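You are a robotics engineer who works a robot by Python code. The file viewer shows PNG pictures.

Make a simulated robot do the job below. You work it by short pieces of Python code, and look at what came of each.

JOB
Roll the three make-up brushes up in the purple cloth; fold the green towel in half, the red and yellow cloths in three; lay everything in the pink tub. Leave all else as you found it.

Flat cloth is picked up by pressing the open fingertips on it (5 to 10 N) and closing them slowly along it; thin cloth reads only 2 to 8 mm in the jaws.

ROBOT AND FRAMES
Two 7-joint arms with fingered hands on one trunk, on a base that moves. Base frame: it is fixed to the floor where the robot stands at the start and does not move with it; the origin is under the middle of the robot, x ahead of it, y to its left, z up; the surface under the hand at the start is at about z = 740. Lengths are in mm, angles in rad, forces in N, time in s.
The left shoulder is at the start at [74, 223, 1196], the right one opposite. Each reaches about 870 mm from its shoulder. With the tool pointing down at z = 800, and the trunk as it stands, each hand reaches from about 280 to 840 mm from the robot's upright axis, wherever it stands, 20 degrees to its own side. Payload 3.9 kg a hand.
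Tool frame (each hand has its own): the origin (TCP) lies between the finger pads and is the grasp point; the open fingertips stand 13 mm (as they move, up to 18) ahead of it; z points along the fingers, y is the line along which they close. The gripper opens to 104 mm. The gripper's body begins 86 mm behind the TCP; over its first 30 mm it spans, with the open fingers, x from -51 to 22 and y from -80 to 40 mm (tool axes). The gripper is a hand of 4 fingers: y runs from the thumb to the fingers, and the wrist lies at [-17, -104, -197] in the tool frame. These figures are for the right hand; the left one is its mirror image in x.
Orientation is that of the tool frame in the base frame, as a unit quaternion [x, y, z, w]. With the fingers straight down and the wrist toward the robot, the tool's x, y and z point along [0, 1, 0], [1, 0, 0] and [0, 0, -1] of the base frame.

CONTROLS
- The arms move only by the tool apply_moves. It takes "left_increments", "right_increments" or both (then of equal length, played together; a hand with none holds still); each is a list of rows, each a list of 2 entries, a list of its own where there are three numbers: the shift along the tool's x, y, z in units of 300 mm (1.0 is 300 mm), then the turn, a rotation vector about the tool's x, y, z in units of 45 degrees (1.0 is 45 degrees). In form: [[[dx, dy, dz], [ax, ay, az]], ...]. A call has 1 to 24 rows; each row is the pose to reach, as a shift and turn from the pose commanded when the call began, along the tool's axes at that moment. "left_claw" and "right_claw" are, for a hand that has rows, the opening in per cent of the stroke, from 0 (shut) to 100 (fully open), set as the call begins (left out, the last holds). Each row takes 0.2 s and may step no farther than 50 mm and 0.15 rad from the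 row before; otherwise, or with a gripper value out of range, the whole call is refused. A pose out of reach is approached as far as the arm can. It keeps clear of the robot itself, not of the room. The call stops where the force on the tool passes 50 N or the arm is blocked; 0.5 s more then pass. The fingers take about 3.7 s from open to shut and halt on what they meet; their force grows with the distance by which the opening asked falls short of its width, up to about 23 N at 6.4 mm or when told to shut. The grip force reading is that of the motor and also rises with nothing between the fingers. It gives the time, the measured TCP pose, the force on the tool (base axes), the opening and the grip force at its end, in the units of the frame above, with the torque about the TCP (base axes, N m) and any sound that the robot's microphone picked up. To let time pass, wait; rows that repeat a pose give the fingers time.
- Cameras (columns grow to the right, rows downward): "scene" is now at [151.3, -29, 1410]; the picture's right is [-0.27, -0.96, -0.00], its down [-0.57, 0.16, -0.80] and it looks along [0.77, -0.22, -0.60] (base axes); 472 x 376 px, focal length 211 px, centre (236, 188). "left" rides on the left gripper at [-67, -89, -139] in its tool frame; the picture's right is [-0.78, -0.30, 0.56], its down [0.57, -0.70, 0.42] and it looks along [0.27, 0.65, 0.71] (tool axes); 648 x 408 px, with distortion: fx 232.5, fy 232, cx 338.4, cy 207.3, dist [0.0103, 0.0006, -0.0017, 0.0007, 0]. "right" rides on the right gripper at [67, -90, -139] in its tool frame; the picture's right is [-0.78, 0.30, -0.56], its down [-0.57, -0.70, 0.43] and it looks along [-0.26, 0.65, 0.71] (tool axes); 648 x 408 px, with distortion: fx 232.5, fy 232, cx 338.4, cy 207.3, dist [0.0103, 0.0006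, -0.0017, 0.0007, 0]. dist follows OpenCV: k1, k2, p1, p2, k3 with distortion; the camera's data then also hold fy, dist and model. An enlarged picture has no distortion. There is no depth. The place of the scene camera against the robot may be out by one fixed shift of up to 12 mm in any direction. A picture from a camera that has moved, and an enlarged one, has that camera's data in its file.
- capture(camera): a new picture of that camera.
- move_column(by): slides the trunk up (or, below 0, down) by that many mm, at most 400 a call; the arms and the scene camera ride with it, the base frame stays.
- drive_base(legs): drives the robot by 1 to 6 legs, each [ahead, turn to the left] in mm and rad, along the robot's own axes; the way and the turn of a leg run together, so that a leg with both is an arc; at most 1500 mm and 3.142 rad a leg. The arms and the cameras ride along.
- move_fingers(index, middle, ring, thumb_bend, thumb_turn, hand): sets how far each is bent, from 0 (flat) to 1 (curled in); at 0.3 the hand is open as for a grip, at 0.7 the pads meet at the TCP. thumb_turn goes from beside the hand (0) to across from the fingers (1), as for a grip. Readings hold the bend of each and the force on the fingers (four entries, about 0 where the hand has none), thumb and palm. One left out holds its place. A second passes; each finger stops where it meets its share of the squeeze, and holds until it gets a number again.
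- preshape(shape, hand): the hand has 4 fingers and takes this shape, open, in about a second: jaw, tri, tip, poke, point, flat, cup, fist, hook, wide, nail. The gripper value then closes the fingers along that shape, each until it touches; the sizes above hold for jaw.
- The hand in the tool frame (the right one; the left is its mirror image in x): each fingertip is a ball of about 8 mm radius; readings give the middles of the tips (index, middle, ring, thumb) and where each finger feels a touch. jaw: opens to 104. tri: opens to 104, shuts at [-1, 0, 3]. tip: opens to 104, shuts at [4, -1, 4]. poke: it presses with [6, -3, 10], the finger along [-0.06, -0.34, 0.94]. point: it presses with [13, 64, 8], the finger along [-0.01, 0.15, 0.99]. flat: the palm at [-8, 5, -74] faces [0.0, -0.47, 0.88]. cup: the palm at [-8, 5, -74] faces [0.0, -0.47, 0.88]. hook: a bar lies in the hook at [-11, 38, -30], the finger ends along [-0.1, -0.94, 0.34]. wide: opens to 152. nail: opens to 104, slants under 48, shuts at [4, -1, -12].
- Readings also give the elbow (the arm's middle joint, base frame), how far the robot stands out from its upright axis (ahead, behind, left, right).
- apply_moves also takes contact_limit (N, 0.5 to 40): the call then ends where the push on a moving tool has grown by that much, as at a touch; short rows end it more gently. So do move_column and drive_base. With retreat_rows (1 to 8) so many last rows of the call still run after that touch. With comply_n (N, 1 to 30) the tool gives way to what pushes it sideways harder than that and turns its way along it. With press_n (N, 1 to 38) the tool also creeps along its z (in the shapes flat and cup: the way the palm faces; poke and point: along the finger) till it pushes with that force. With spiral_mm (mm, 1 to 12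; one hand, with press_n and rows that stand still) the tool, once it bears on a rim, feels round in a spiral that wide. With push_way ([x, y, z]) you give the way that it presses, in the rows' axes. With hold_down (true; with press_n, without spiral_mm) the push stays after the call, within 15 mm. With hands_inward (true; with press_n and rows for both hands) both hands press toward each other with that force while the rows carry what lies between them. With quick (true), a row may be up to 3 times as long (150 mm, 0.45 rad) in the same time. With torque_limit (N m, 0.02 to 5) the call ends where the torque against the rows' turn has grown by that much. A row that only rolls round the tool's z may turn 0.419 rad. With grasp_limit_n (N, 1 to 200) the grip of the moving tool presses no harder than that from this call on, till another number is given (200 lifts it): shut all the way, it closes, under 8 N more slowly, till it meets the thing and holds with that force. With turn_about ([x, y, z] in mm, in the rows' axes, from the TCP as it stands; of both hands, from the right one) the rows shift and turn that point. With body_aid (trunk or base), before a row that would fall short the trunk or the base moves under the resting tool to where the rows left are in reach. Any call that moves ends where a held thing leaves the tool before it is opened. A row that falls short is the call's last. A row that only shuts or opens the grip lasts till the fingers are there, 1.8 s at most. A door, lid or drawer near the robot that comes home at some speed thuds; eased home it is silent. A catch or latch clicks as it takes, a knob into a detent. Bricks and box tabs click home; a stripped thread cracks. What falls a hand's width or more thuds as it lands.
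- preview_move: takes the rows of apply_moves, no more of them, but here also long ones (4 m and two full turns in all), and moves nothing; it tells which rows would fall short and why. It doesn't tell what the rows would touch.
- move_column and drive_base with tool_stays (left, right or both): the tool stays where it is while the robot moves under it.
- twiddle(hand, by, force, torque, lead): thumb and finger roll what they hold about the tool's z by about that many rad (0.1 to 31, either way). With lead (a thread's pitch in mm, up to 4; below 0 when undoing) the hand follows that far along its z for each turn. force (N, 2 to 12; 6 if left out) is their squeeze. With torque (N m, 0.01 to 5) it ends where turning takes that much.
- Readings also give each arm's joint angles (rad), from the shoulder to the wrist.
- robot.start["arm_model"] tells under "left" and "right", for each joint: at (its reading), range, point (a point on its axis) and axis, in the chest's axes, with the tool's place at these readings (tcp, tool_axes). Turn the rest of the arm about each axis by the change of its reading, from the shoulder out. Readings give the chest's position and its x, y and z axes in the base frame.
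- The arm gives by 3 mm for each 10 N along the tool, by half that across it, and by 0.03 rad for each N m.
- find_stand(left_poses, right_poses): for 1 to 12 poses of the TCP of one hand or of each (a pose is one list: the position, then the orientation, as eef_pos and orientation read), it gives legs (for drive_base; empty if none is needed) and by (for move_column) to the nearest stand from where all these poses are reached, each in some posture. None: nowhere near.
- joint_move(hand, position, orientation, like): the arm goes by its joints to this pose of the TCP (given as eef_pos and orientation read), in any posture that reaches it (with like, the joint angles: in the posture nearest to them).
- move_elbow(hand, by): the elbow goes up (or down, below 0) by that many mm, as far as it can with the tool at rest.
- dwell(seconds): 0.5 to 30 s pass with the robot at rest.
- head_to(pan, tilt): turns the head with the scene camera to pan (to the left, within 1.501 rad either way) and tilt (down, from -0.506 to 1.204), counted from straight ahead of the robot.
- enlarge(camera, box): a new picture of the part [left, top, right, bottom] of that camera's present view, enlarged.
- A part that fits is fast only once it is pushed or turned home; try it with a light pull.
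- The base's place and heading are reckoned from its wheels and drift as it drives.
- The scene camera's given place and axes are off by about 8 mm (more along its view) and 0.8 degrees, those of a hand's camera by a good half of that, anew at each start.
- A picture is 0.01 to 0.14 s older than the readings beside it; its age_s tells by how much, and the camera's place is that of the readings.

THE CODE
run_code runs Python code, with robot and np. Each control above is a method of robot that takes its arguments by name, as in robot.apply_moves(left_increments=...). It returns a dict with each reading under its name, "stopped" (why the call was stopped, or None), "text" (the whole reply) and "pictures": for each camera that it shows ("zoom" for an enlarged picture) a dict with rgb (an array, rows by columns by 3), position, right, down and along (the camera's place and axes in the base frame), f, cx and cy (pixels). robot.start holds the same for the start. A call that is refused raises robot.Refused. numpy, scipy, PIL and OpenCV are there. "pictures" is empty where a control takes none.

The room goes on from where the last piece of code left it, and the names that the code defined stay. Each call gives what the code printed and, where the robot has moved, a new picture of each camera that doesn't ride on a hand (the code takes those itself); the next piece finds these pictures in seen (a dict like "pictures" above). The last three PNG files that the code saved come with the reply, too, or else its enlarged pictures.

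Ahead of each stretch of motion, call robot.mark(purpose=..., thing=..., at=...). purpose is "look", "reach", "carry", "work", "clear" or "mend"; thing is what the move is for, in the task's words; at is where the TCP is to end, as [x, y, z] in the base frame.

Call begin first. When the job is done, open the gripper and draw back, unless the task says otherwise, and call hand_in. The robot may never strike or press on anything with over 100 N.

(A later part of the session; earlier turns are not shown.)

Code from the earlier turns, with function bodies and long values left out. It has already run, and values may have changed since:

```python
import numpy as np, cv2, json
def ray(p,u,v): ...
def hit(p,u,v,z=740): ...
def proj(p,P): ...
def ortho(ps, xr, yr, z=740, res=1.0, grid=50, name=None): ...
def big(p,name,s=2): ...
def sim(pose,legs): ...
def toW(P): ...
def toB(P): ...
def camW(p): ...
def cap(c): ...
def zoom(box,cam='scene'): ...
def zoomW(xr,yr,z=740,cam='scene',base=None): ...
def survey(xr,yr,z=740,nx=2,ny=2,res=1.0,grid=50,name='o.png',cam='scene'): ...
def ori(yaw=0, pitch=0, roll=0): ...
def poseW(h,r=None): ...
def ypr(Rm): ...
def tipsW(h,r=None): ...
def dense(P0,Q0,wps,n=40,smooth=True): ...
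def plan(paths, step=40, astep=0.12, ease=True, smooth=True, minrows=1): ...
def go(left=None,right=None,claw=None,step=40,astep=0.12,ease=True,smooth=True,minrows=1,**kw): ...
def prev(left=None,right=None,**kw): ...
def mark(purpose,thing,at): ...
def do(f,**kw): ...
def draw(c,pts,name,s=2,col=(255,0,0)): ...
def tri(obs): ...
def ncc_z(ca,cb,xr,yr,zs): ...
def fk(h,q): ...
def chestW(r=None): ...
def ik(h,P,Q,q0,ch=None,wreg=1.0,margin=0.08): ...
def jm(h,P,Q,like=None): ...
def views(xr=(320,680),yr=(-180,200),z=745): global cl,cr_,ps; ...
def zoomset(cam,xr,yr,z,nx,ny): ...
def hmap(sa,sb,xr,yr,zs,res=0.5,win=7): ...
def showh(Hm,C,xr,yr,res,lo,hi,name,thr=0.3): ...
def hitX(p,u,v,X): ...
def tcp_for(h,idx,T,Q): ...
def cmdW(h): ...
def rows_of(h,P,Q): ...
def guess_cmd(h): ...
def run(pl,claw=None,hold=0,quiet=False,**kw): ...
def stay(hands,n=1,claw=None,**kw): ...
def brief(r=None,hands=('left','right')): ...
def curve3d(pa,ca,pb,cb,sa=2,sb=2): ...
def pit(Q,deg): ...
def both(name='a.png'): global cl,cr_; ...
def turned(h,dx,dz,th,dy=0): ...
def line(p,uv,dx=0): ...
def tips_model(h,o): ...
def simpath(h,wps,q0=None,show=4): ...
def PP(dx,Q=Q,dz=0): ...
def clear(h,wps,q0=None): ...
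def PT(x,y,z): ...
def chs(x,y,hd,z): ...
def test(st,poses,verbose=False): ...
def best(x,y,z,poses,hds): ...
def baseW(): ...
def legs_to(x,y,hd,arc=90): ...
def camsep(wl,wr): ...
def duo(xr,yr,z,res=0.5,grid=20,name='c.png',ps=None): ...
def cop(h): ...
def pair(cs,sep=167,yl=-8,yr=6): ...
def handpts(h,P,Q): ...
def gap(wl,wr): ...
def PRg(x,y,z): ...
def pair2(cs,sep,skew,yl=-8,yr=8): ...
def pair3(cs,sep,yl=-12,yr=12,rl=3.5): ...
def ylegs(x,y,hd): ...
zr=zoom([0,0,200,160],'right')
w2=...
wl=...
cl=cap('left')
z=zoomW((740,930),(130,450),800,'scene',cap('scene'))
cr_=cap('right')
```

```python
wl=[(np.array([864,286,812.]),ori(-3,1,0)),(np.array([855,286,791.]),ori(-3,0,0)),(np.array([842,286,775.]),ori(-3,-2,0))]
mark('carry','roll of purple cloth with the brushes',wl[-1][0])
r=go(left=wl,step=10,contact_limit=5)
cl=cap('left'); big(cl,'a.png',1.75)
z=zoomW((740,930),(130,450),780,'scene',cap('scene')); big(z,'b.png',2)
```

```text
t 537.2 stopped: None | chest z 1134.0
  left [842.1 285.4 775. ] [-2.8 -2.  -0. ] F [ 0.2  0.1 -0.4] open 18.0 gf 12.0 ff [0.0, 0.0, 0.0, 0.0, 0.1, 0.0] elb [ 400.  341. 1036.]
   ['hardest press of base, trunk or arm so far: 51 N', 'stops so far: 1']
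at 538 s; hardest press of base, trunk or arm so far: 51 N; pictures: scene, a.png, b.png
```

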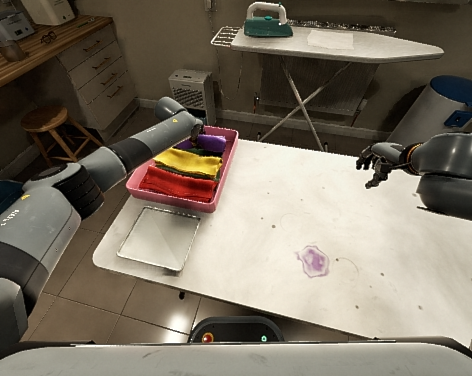

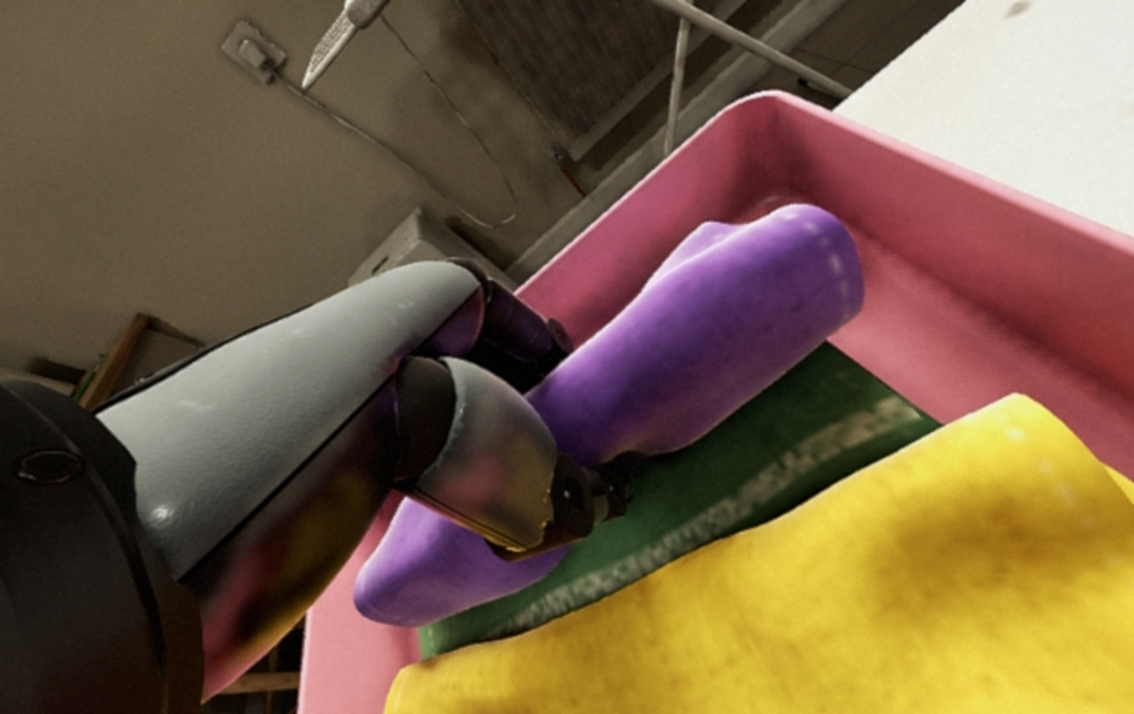

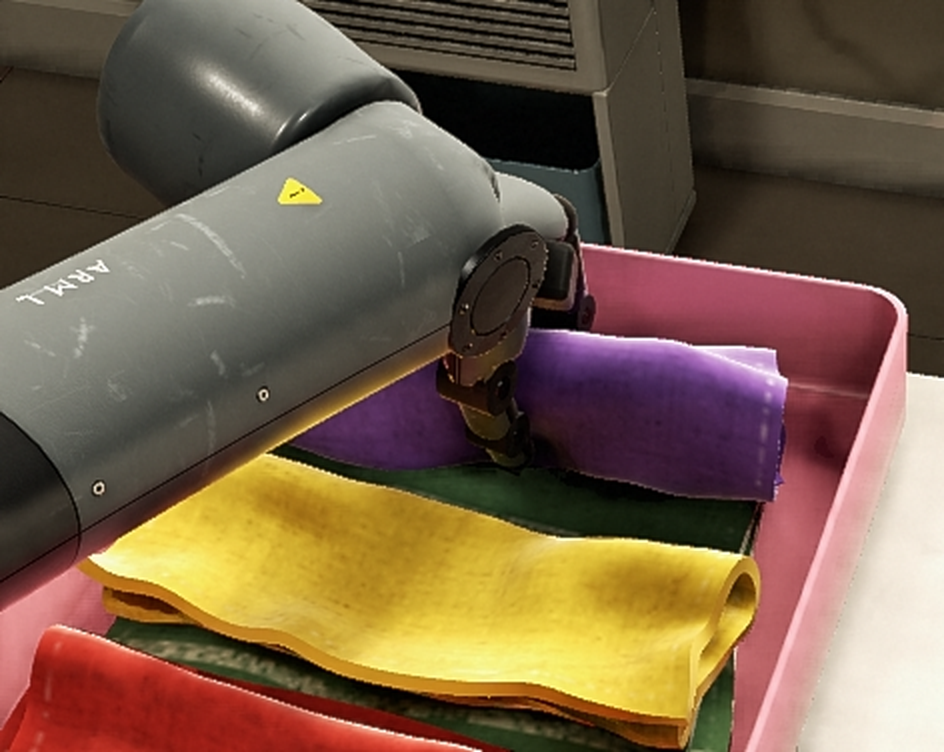

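```python
r=go(left=[(np.array([841,286,767.]),ori(-3,-2,0))],step=4,contact_limit=2.5)
P,Q=poseW('left')
mark('clear','roll of purple cloth with the brushes',(848,286,850))
r=go(left=[(P+[6,0,1],Q)],claw=62,minrows=9,ease=False)
print(tipsW('left').round(1))
cl=cap('left'); big(cl,'a.png',1.75)
z=zoomW((740,930),(130,450),780,'scene',cap('scene')); big(z,'b.png',2)
```

```text
t 541.9 stopped: None | chest z 1134.0
  left [840.8 286.  768.2] [-2.8 -1.8 -0. ] F [0.9 0.4 0.5] open 18.0 gf 12.5 ff [0.0, 0.0, 0.0, 0.0, 0.0, 0.0] elb [ 399.  340. 1033.]
   ['hardest press of base, trunk or arm so far: 51 N', 'stops so far: 1']
t 544.9 stopped: None | chest z 1134.0
  left [847.3 285.6 768.7] [-2.8 -1.8 -0. ] F [0.3 0.4 0.2] open 63.1 gf 0.1 ff [0.0, 0.1, 0.1, 0.0, 0.1, 0.1] elb [ 406.  330. 1035.]
   ['hardest press of base, trunk or arm so far: 51 N', 'stops so far: 1']
[[884.9 274.  763.8]
 [886.8 295.2 763.1]
 [887.9 316.4 767.6]
 [807.6 288.  766.9]]
at 545 s; hardest press of base, trunk or arm so far: 51 N; pictures: scene, a.png, b.png
```

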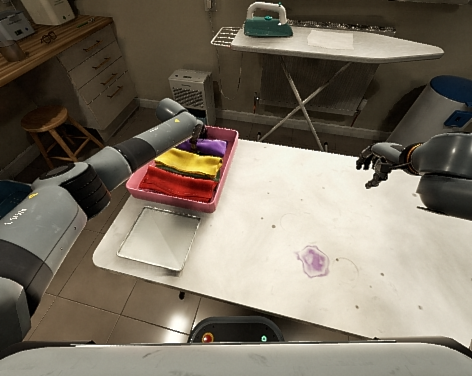

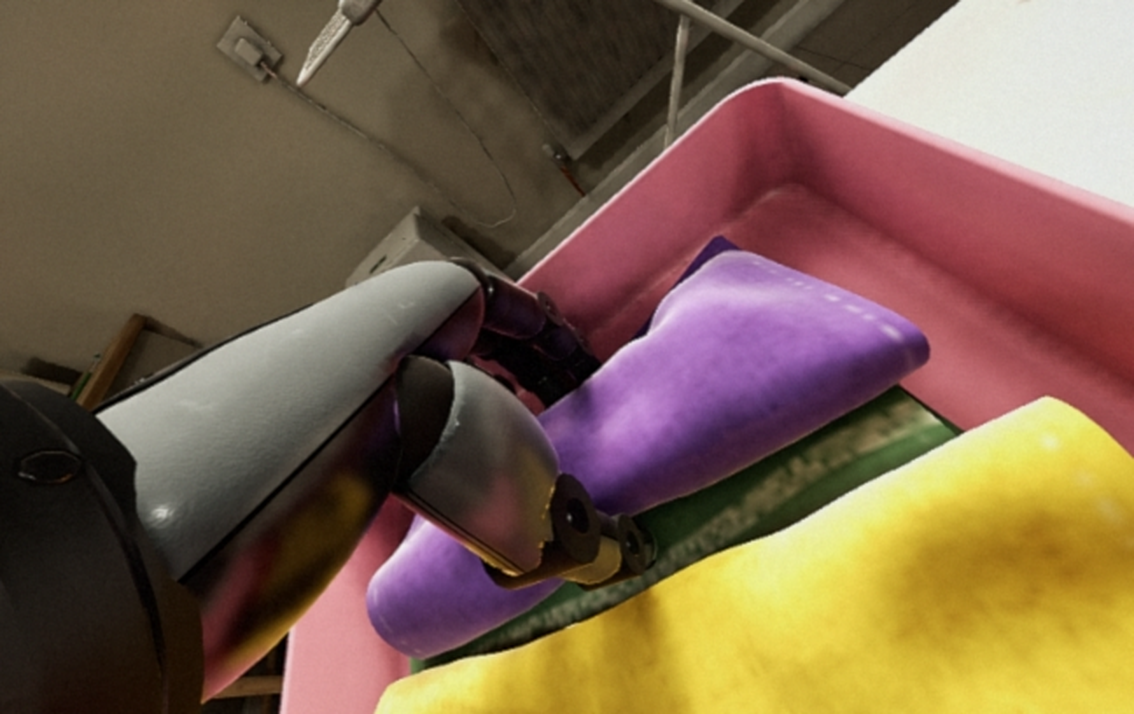

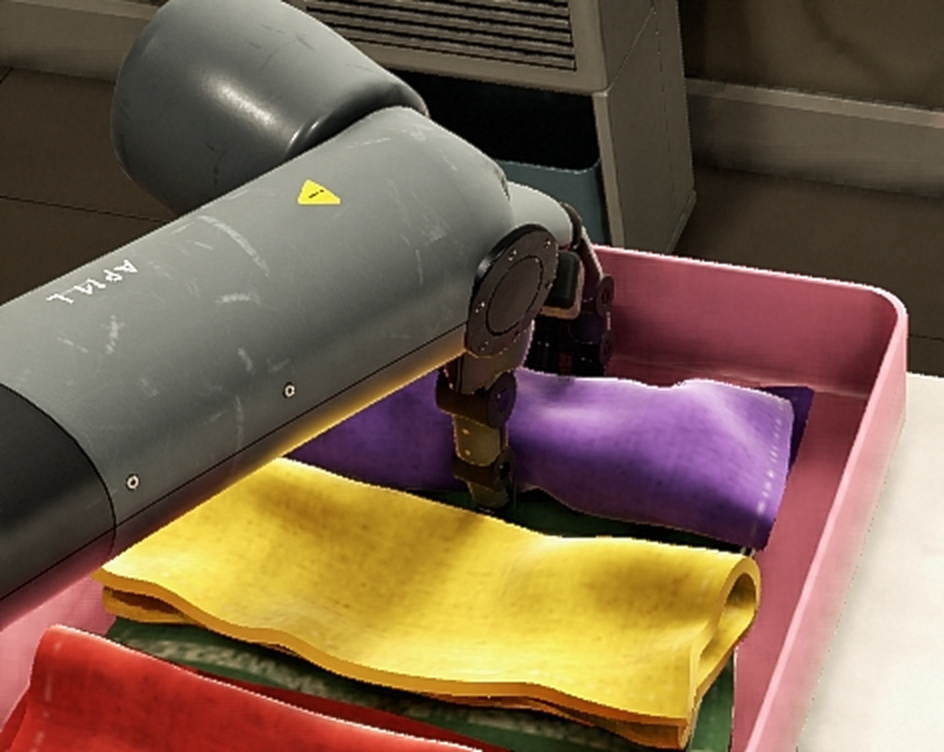

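```python
r=go(left=[(np.array([849,286,800.]),ori(-3,-2,0)),(np.array([846,290,865.]),ori(-3,-3,0))],step=14)
cl=cap('left'); big(cl,'a.png',1.75)
z=zoomW((740,930),(130,450),780,'scene',cap('scene')); big(z,'b.png',2)
ortho([cl],(740,940),(130,450),765,res=0.33,grid=20,name='o.png')
```

```text
t 547.0 stopped: None | chest z 1133.9
  left [846.3 289.9 865. ] [-3.4 -3.3  0. ] F [0.2 0.6 0.1] open 63.1 gf 0.1 ff [0.0, 0.0, 0.0, 0.2, 0.1, 0.0] elb [ 405.  359. 1075.]
   ['hardest press of base, trunk or arm so far: 51 N', 'stops so far: 1']
at 547 s; hardest press of base, trunk or arm so far: 51 N; pictures: scene, a.png, b.png, o.png
```

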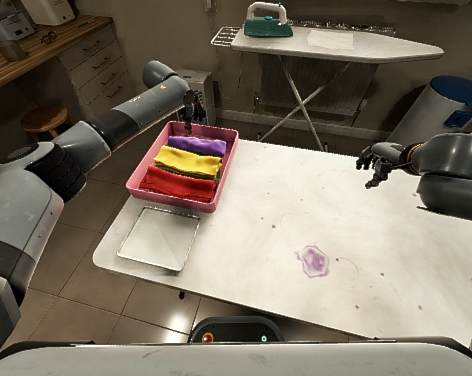

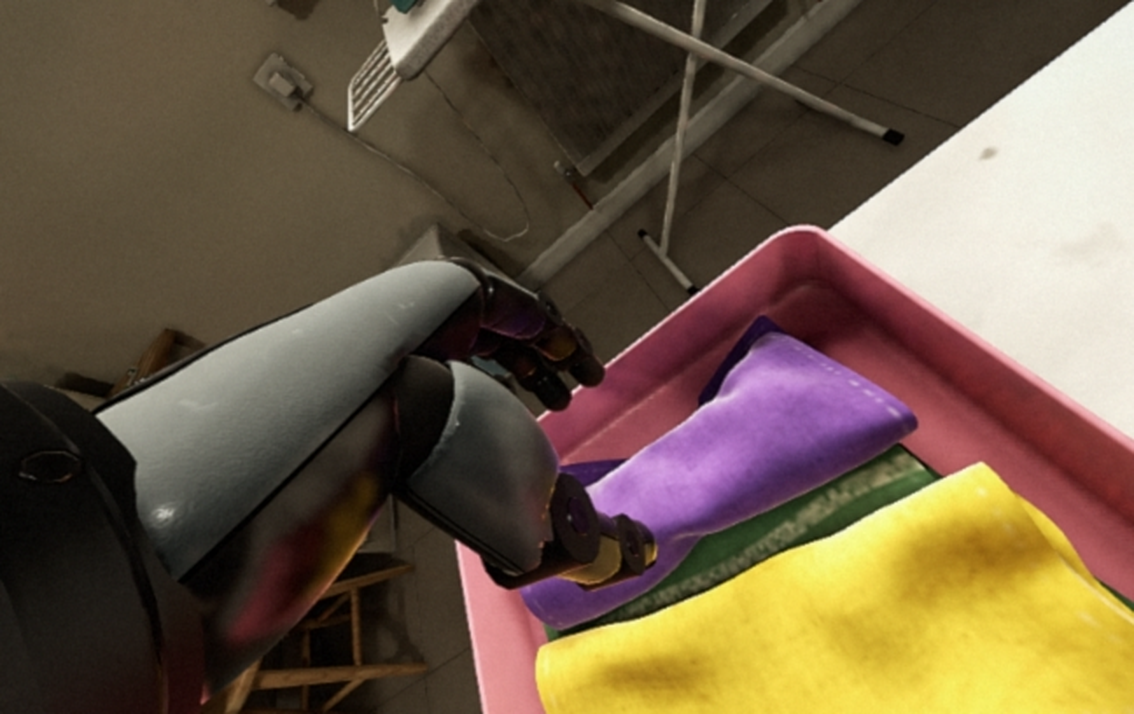

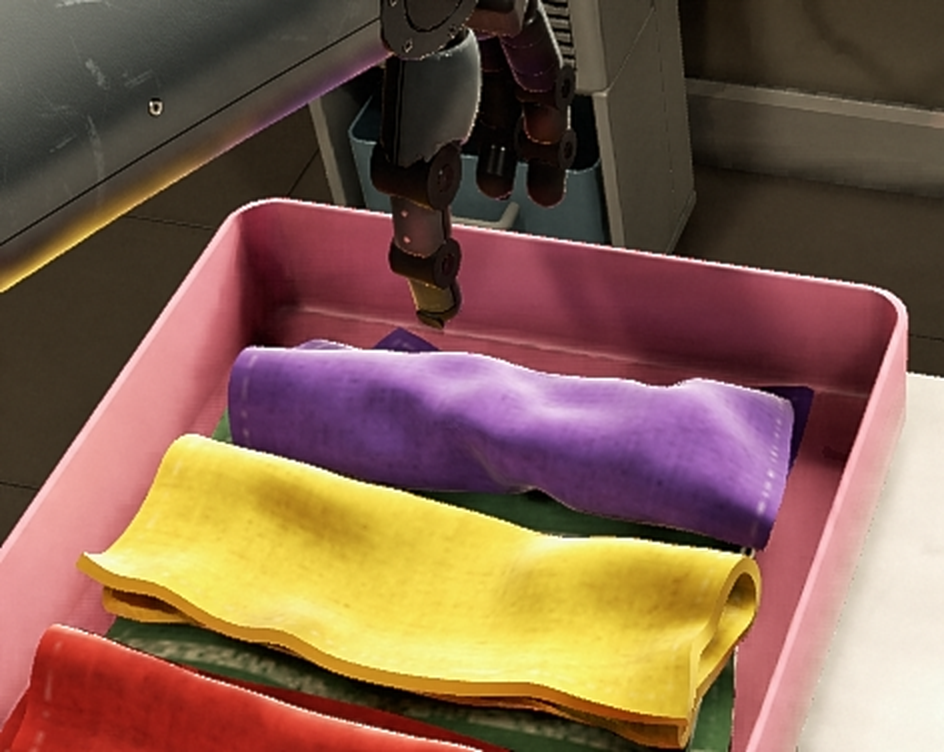

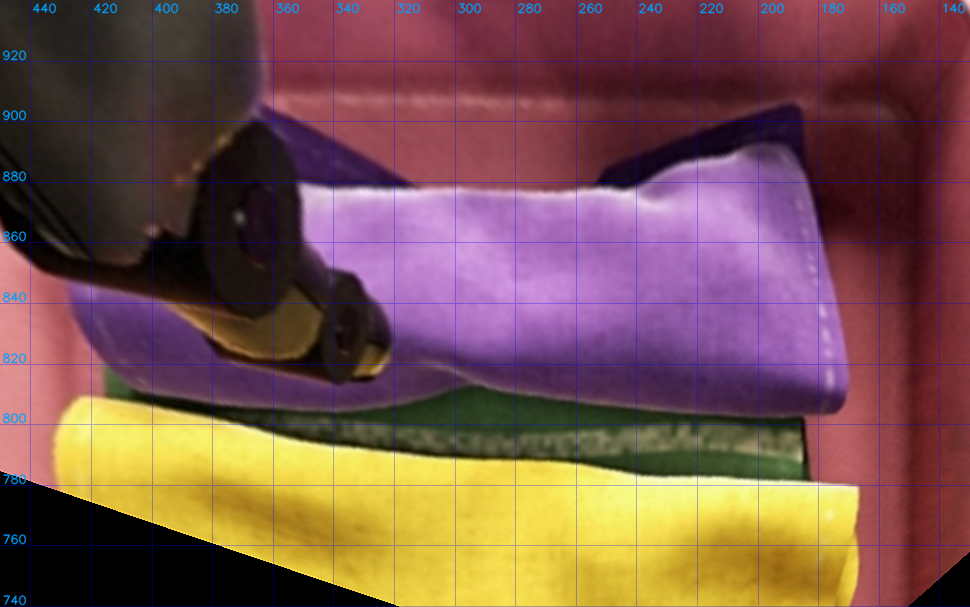

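```python
wl=[(np.array([790,310,920.]),ori(0,0,0)),(np.array([640,380,955.]),ori(8,6,0)),(np.array([505,440,965.]),ori(18,12,0))]
prev(left=wl); clear('left',wl)
```

```text
every row is in reach
left fingertips at the last pose, as now bent (base frame): [[1582.0, -351.0, 969.0], [1603.0, -348.0, 969.0], [1624.0, -343.0, 973.0], [1577.0, -274.0, 953.0]]
left lowest wrist [ 740.  315. 1082.] last wrist [ 364.  412. 1136.] max err 0.0 q [ 0.38  2.42 -0.95  2.43  0.12 -0.26  2.06] elb [  78.  405. 1334.]
at 547 s; hardest press of base, trunk or arm so far: 51 N; pictures: scene
```

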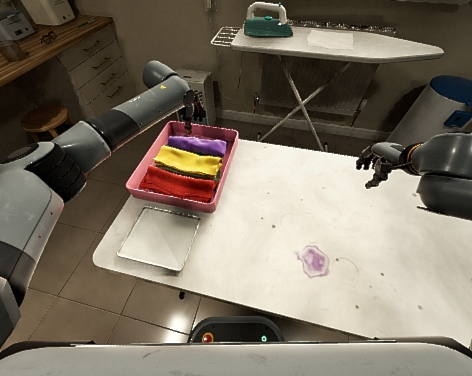

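```python
wl=[(np.array([800,320,920.]),ori(0,0,0)),(np.array([690,420,955.]),ori(8,6,0)),(np.array([590,500,965.]),ori(15,10,0))]
prev(left=wl); clear('left',wl)
t=robot.preview_move(left_increments=rows_of('left',*[a[1:] for a in dense(*poseW('left'),wl)]))['text']
if 'every row is in reach' in t:
    mark('clear','pink tub',wl[-1][0])
    r=go(left=wl,claw=104,step=35)
cl=cap('left'); big(cl,'a.png',1.75)
b=cap('scene')
z=zoomW((560,930),(130,450),770,'scene',b); big(z,'b.png',2)
o,ps=survey((300,960),(-700,480),z=745,nx=2,ny=3,res=1.0,grid=100)
```

```text
every row is in reach
left fingertips at the last pose, as now bent (base frame): [[1630.0, -443.0, 968.0], [1651.0, -441.0, 968.0], [1672.0, -437.0, 972.0], [1629.0, -365.0, 955.0]]
left lowest wrist [ 742.  316. 1081.] last wrist [ 453.  481. 1140.] max err 0.0 q [ 0.49  1.96 -0.78  2.14  1.02 -0.51  1.02] elb [ 114.  478. 1235.]
t 549.8 stopped: None | chest z 1133.9
  left [589.1 499.5 964.9] [14.9 10.1 -0.3] F [0.3 0.4 0.1] open 97.1 gf 0.1 ff [0.0, 0.0, 0.0, 0.0, 0.0, 0.0] elb [ 114.  478. 1238.]
   ['hardest press of base, trunk or arm so far: 51 N', 'stops so far: 1']
at 552 s; hardest press of base, trunk or arm so far: 51 N; pictures: scene, a.png, b.png, o.png
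```

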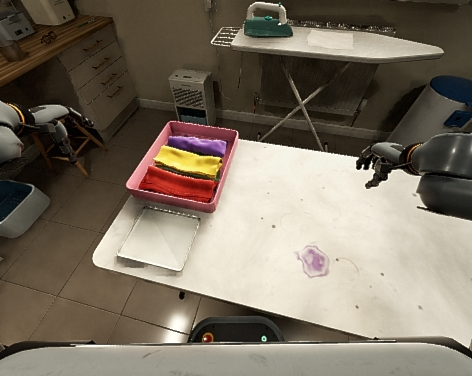

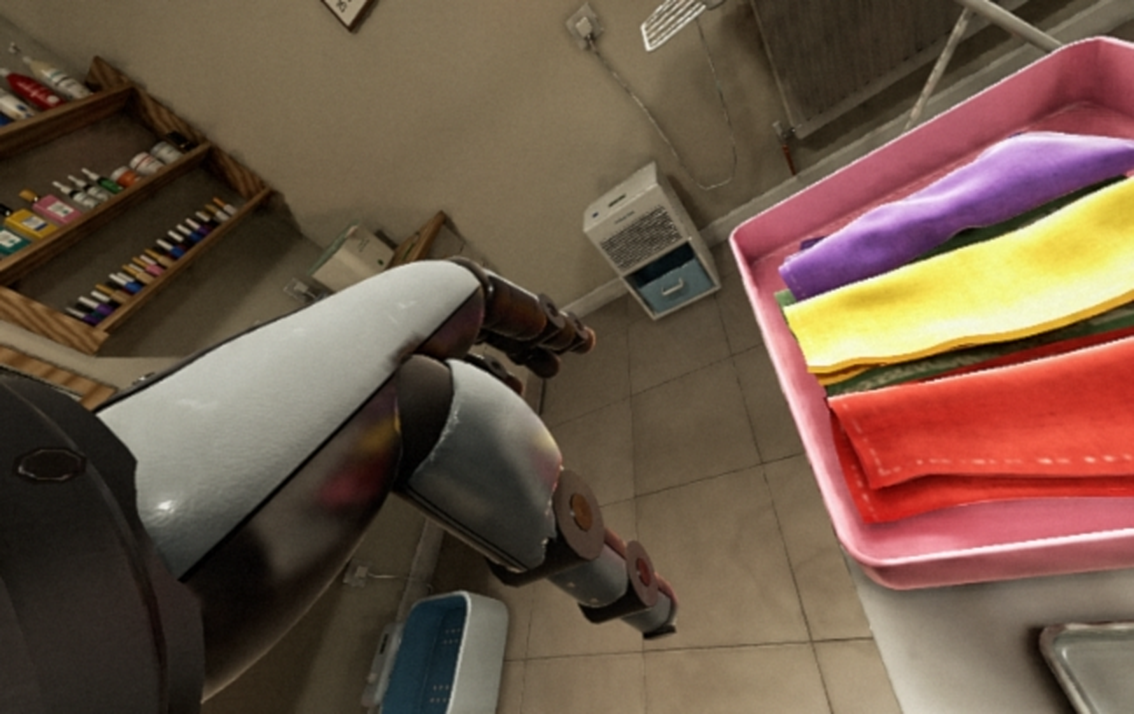

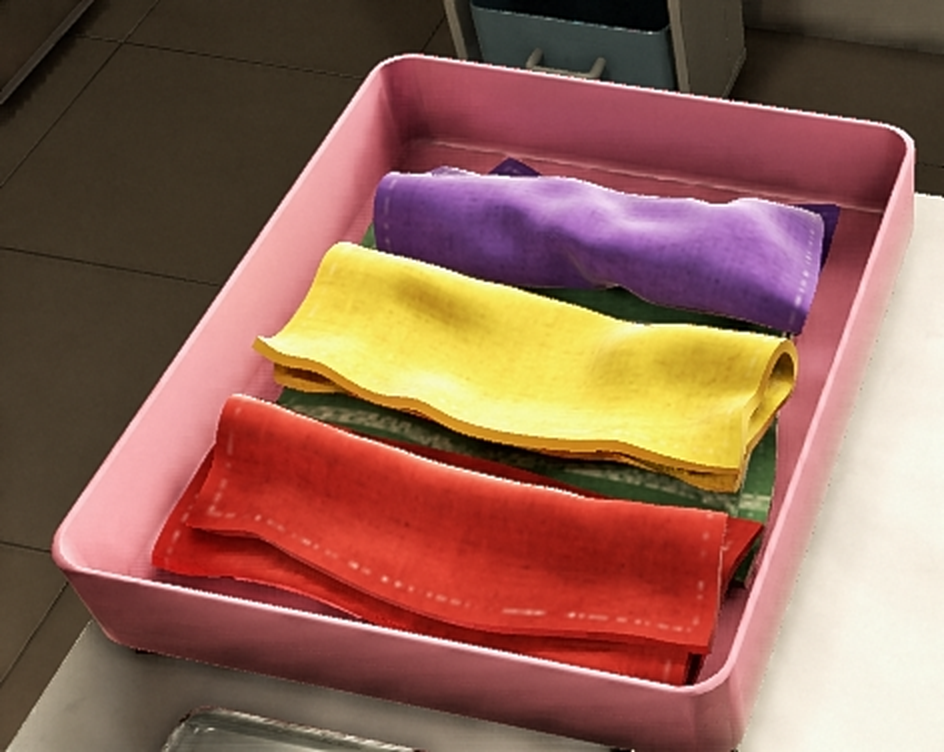

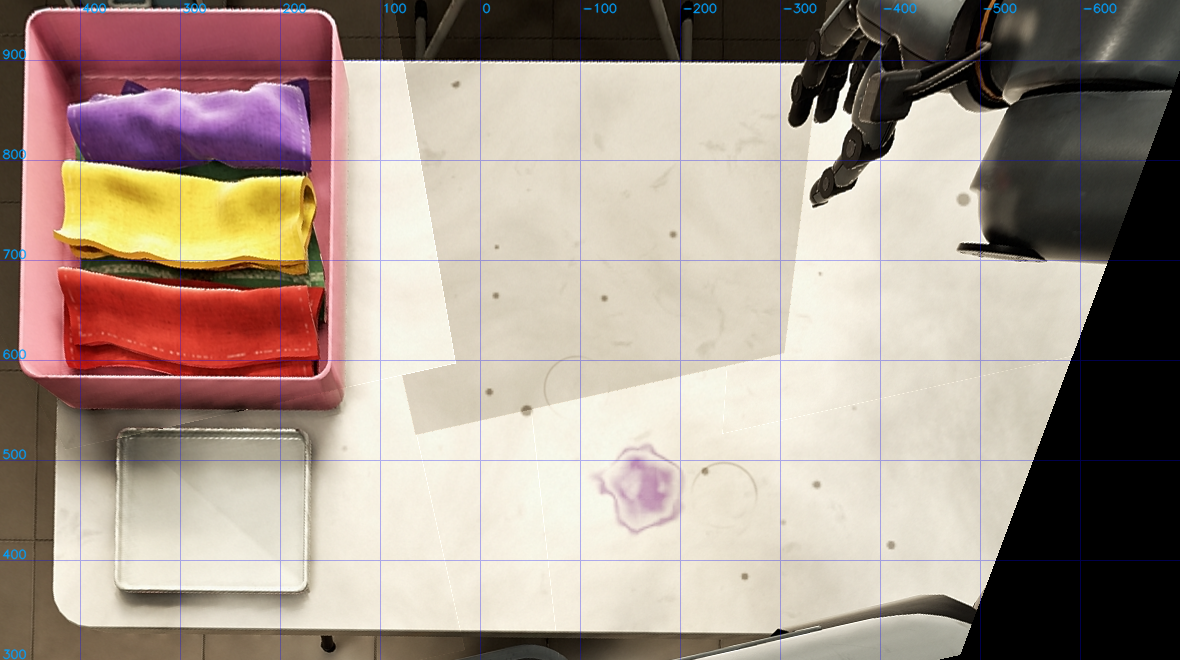

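Request:
hand_in()

```text
Handed in.
```

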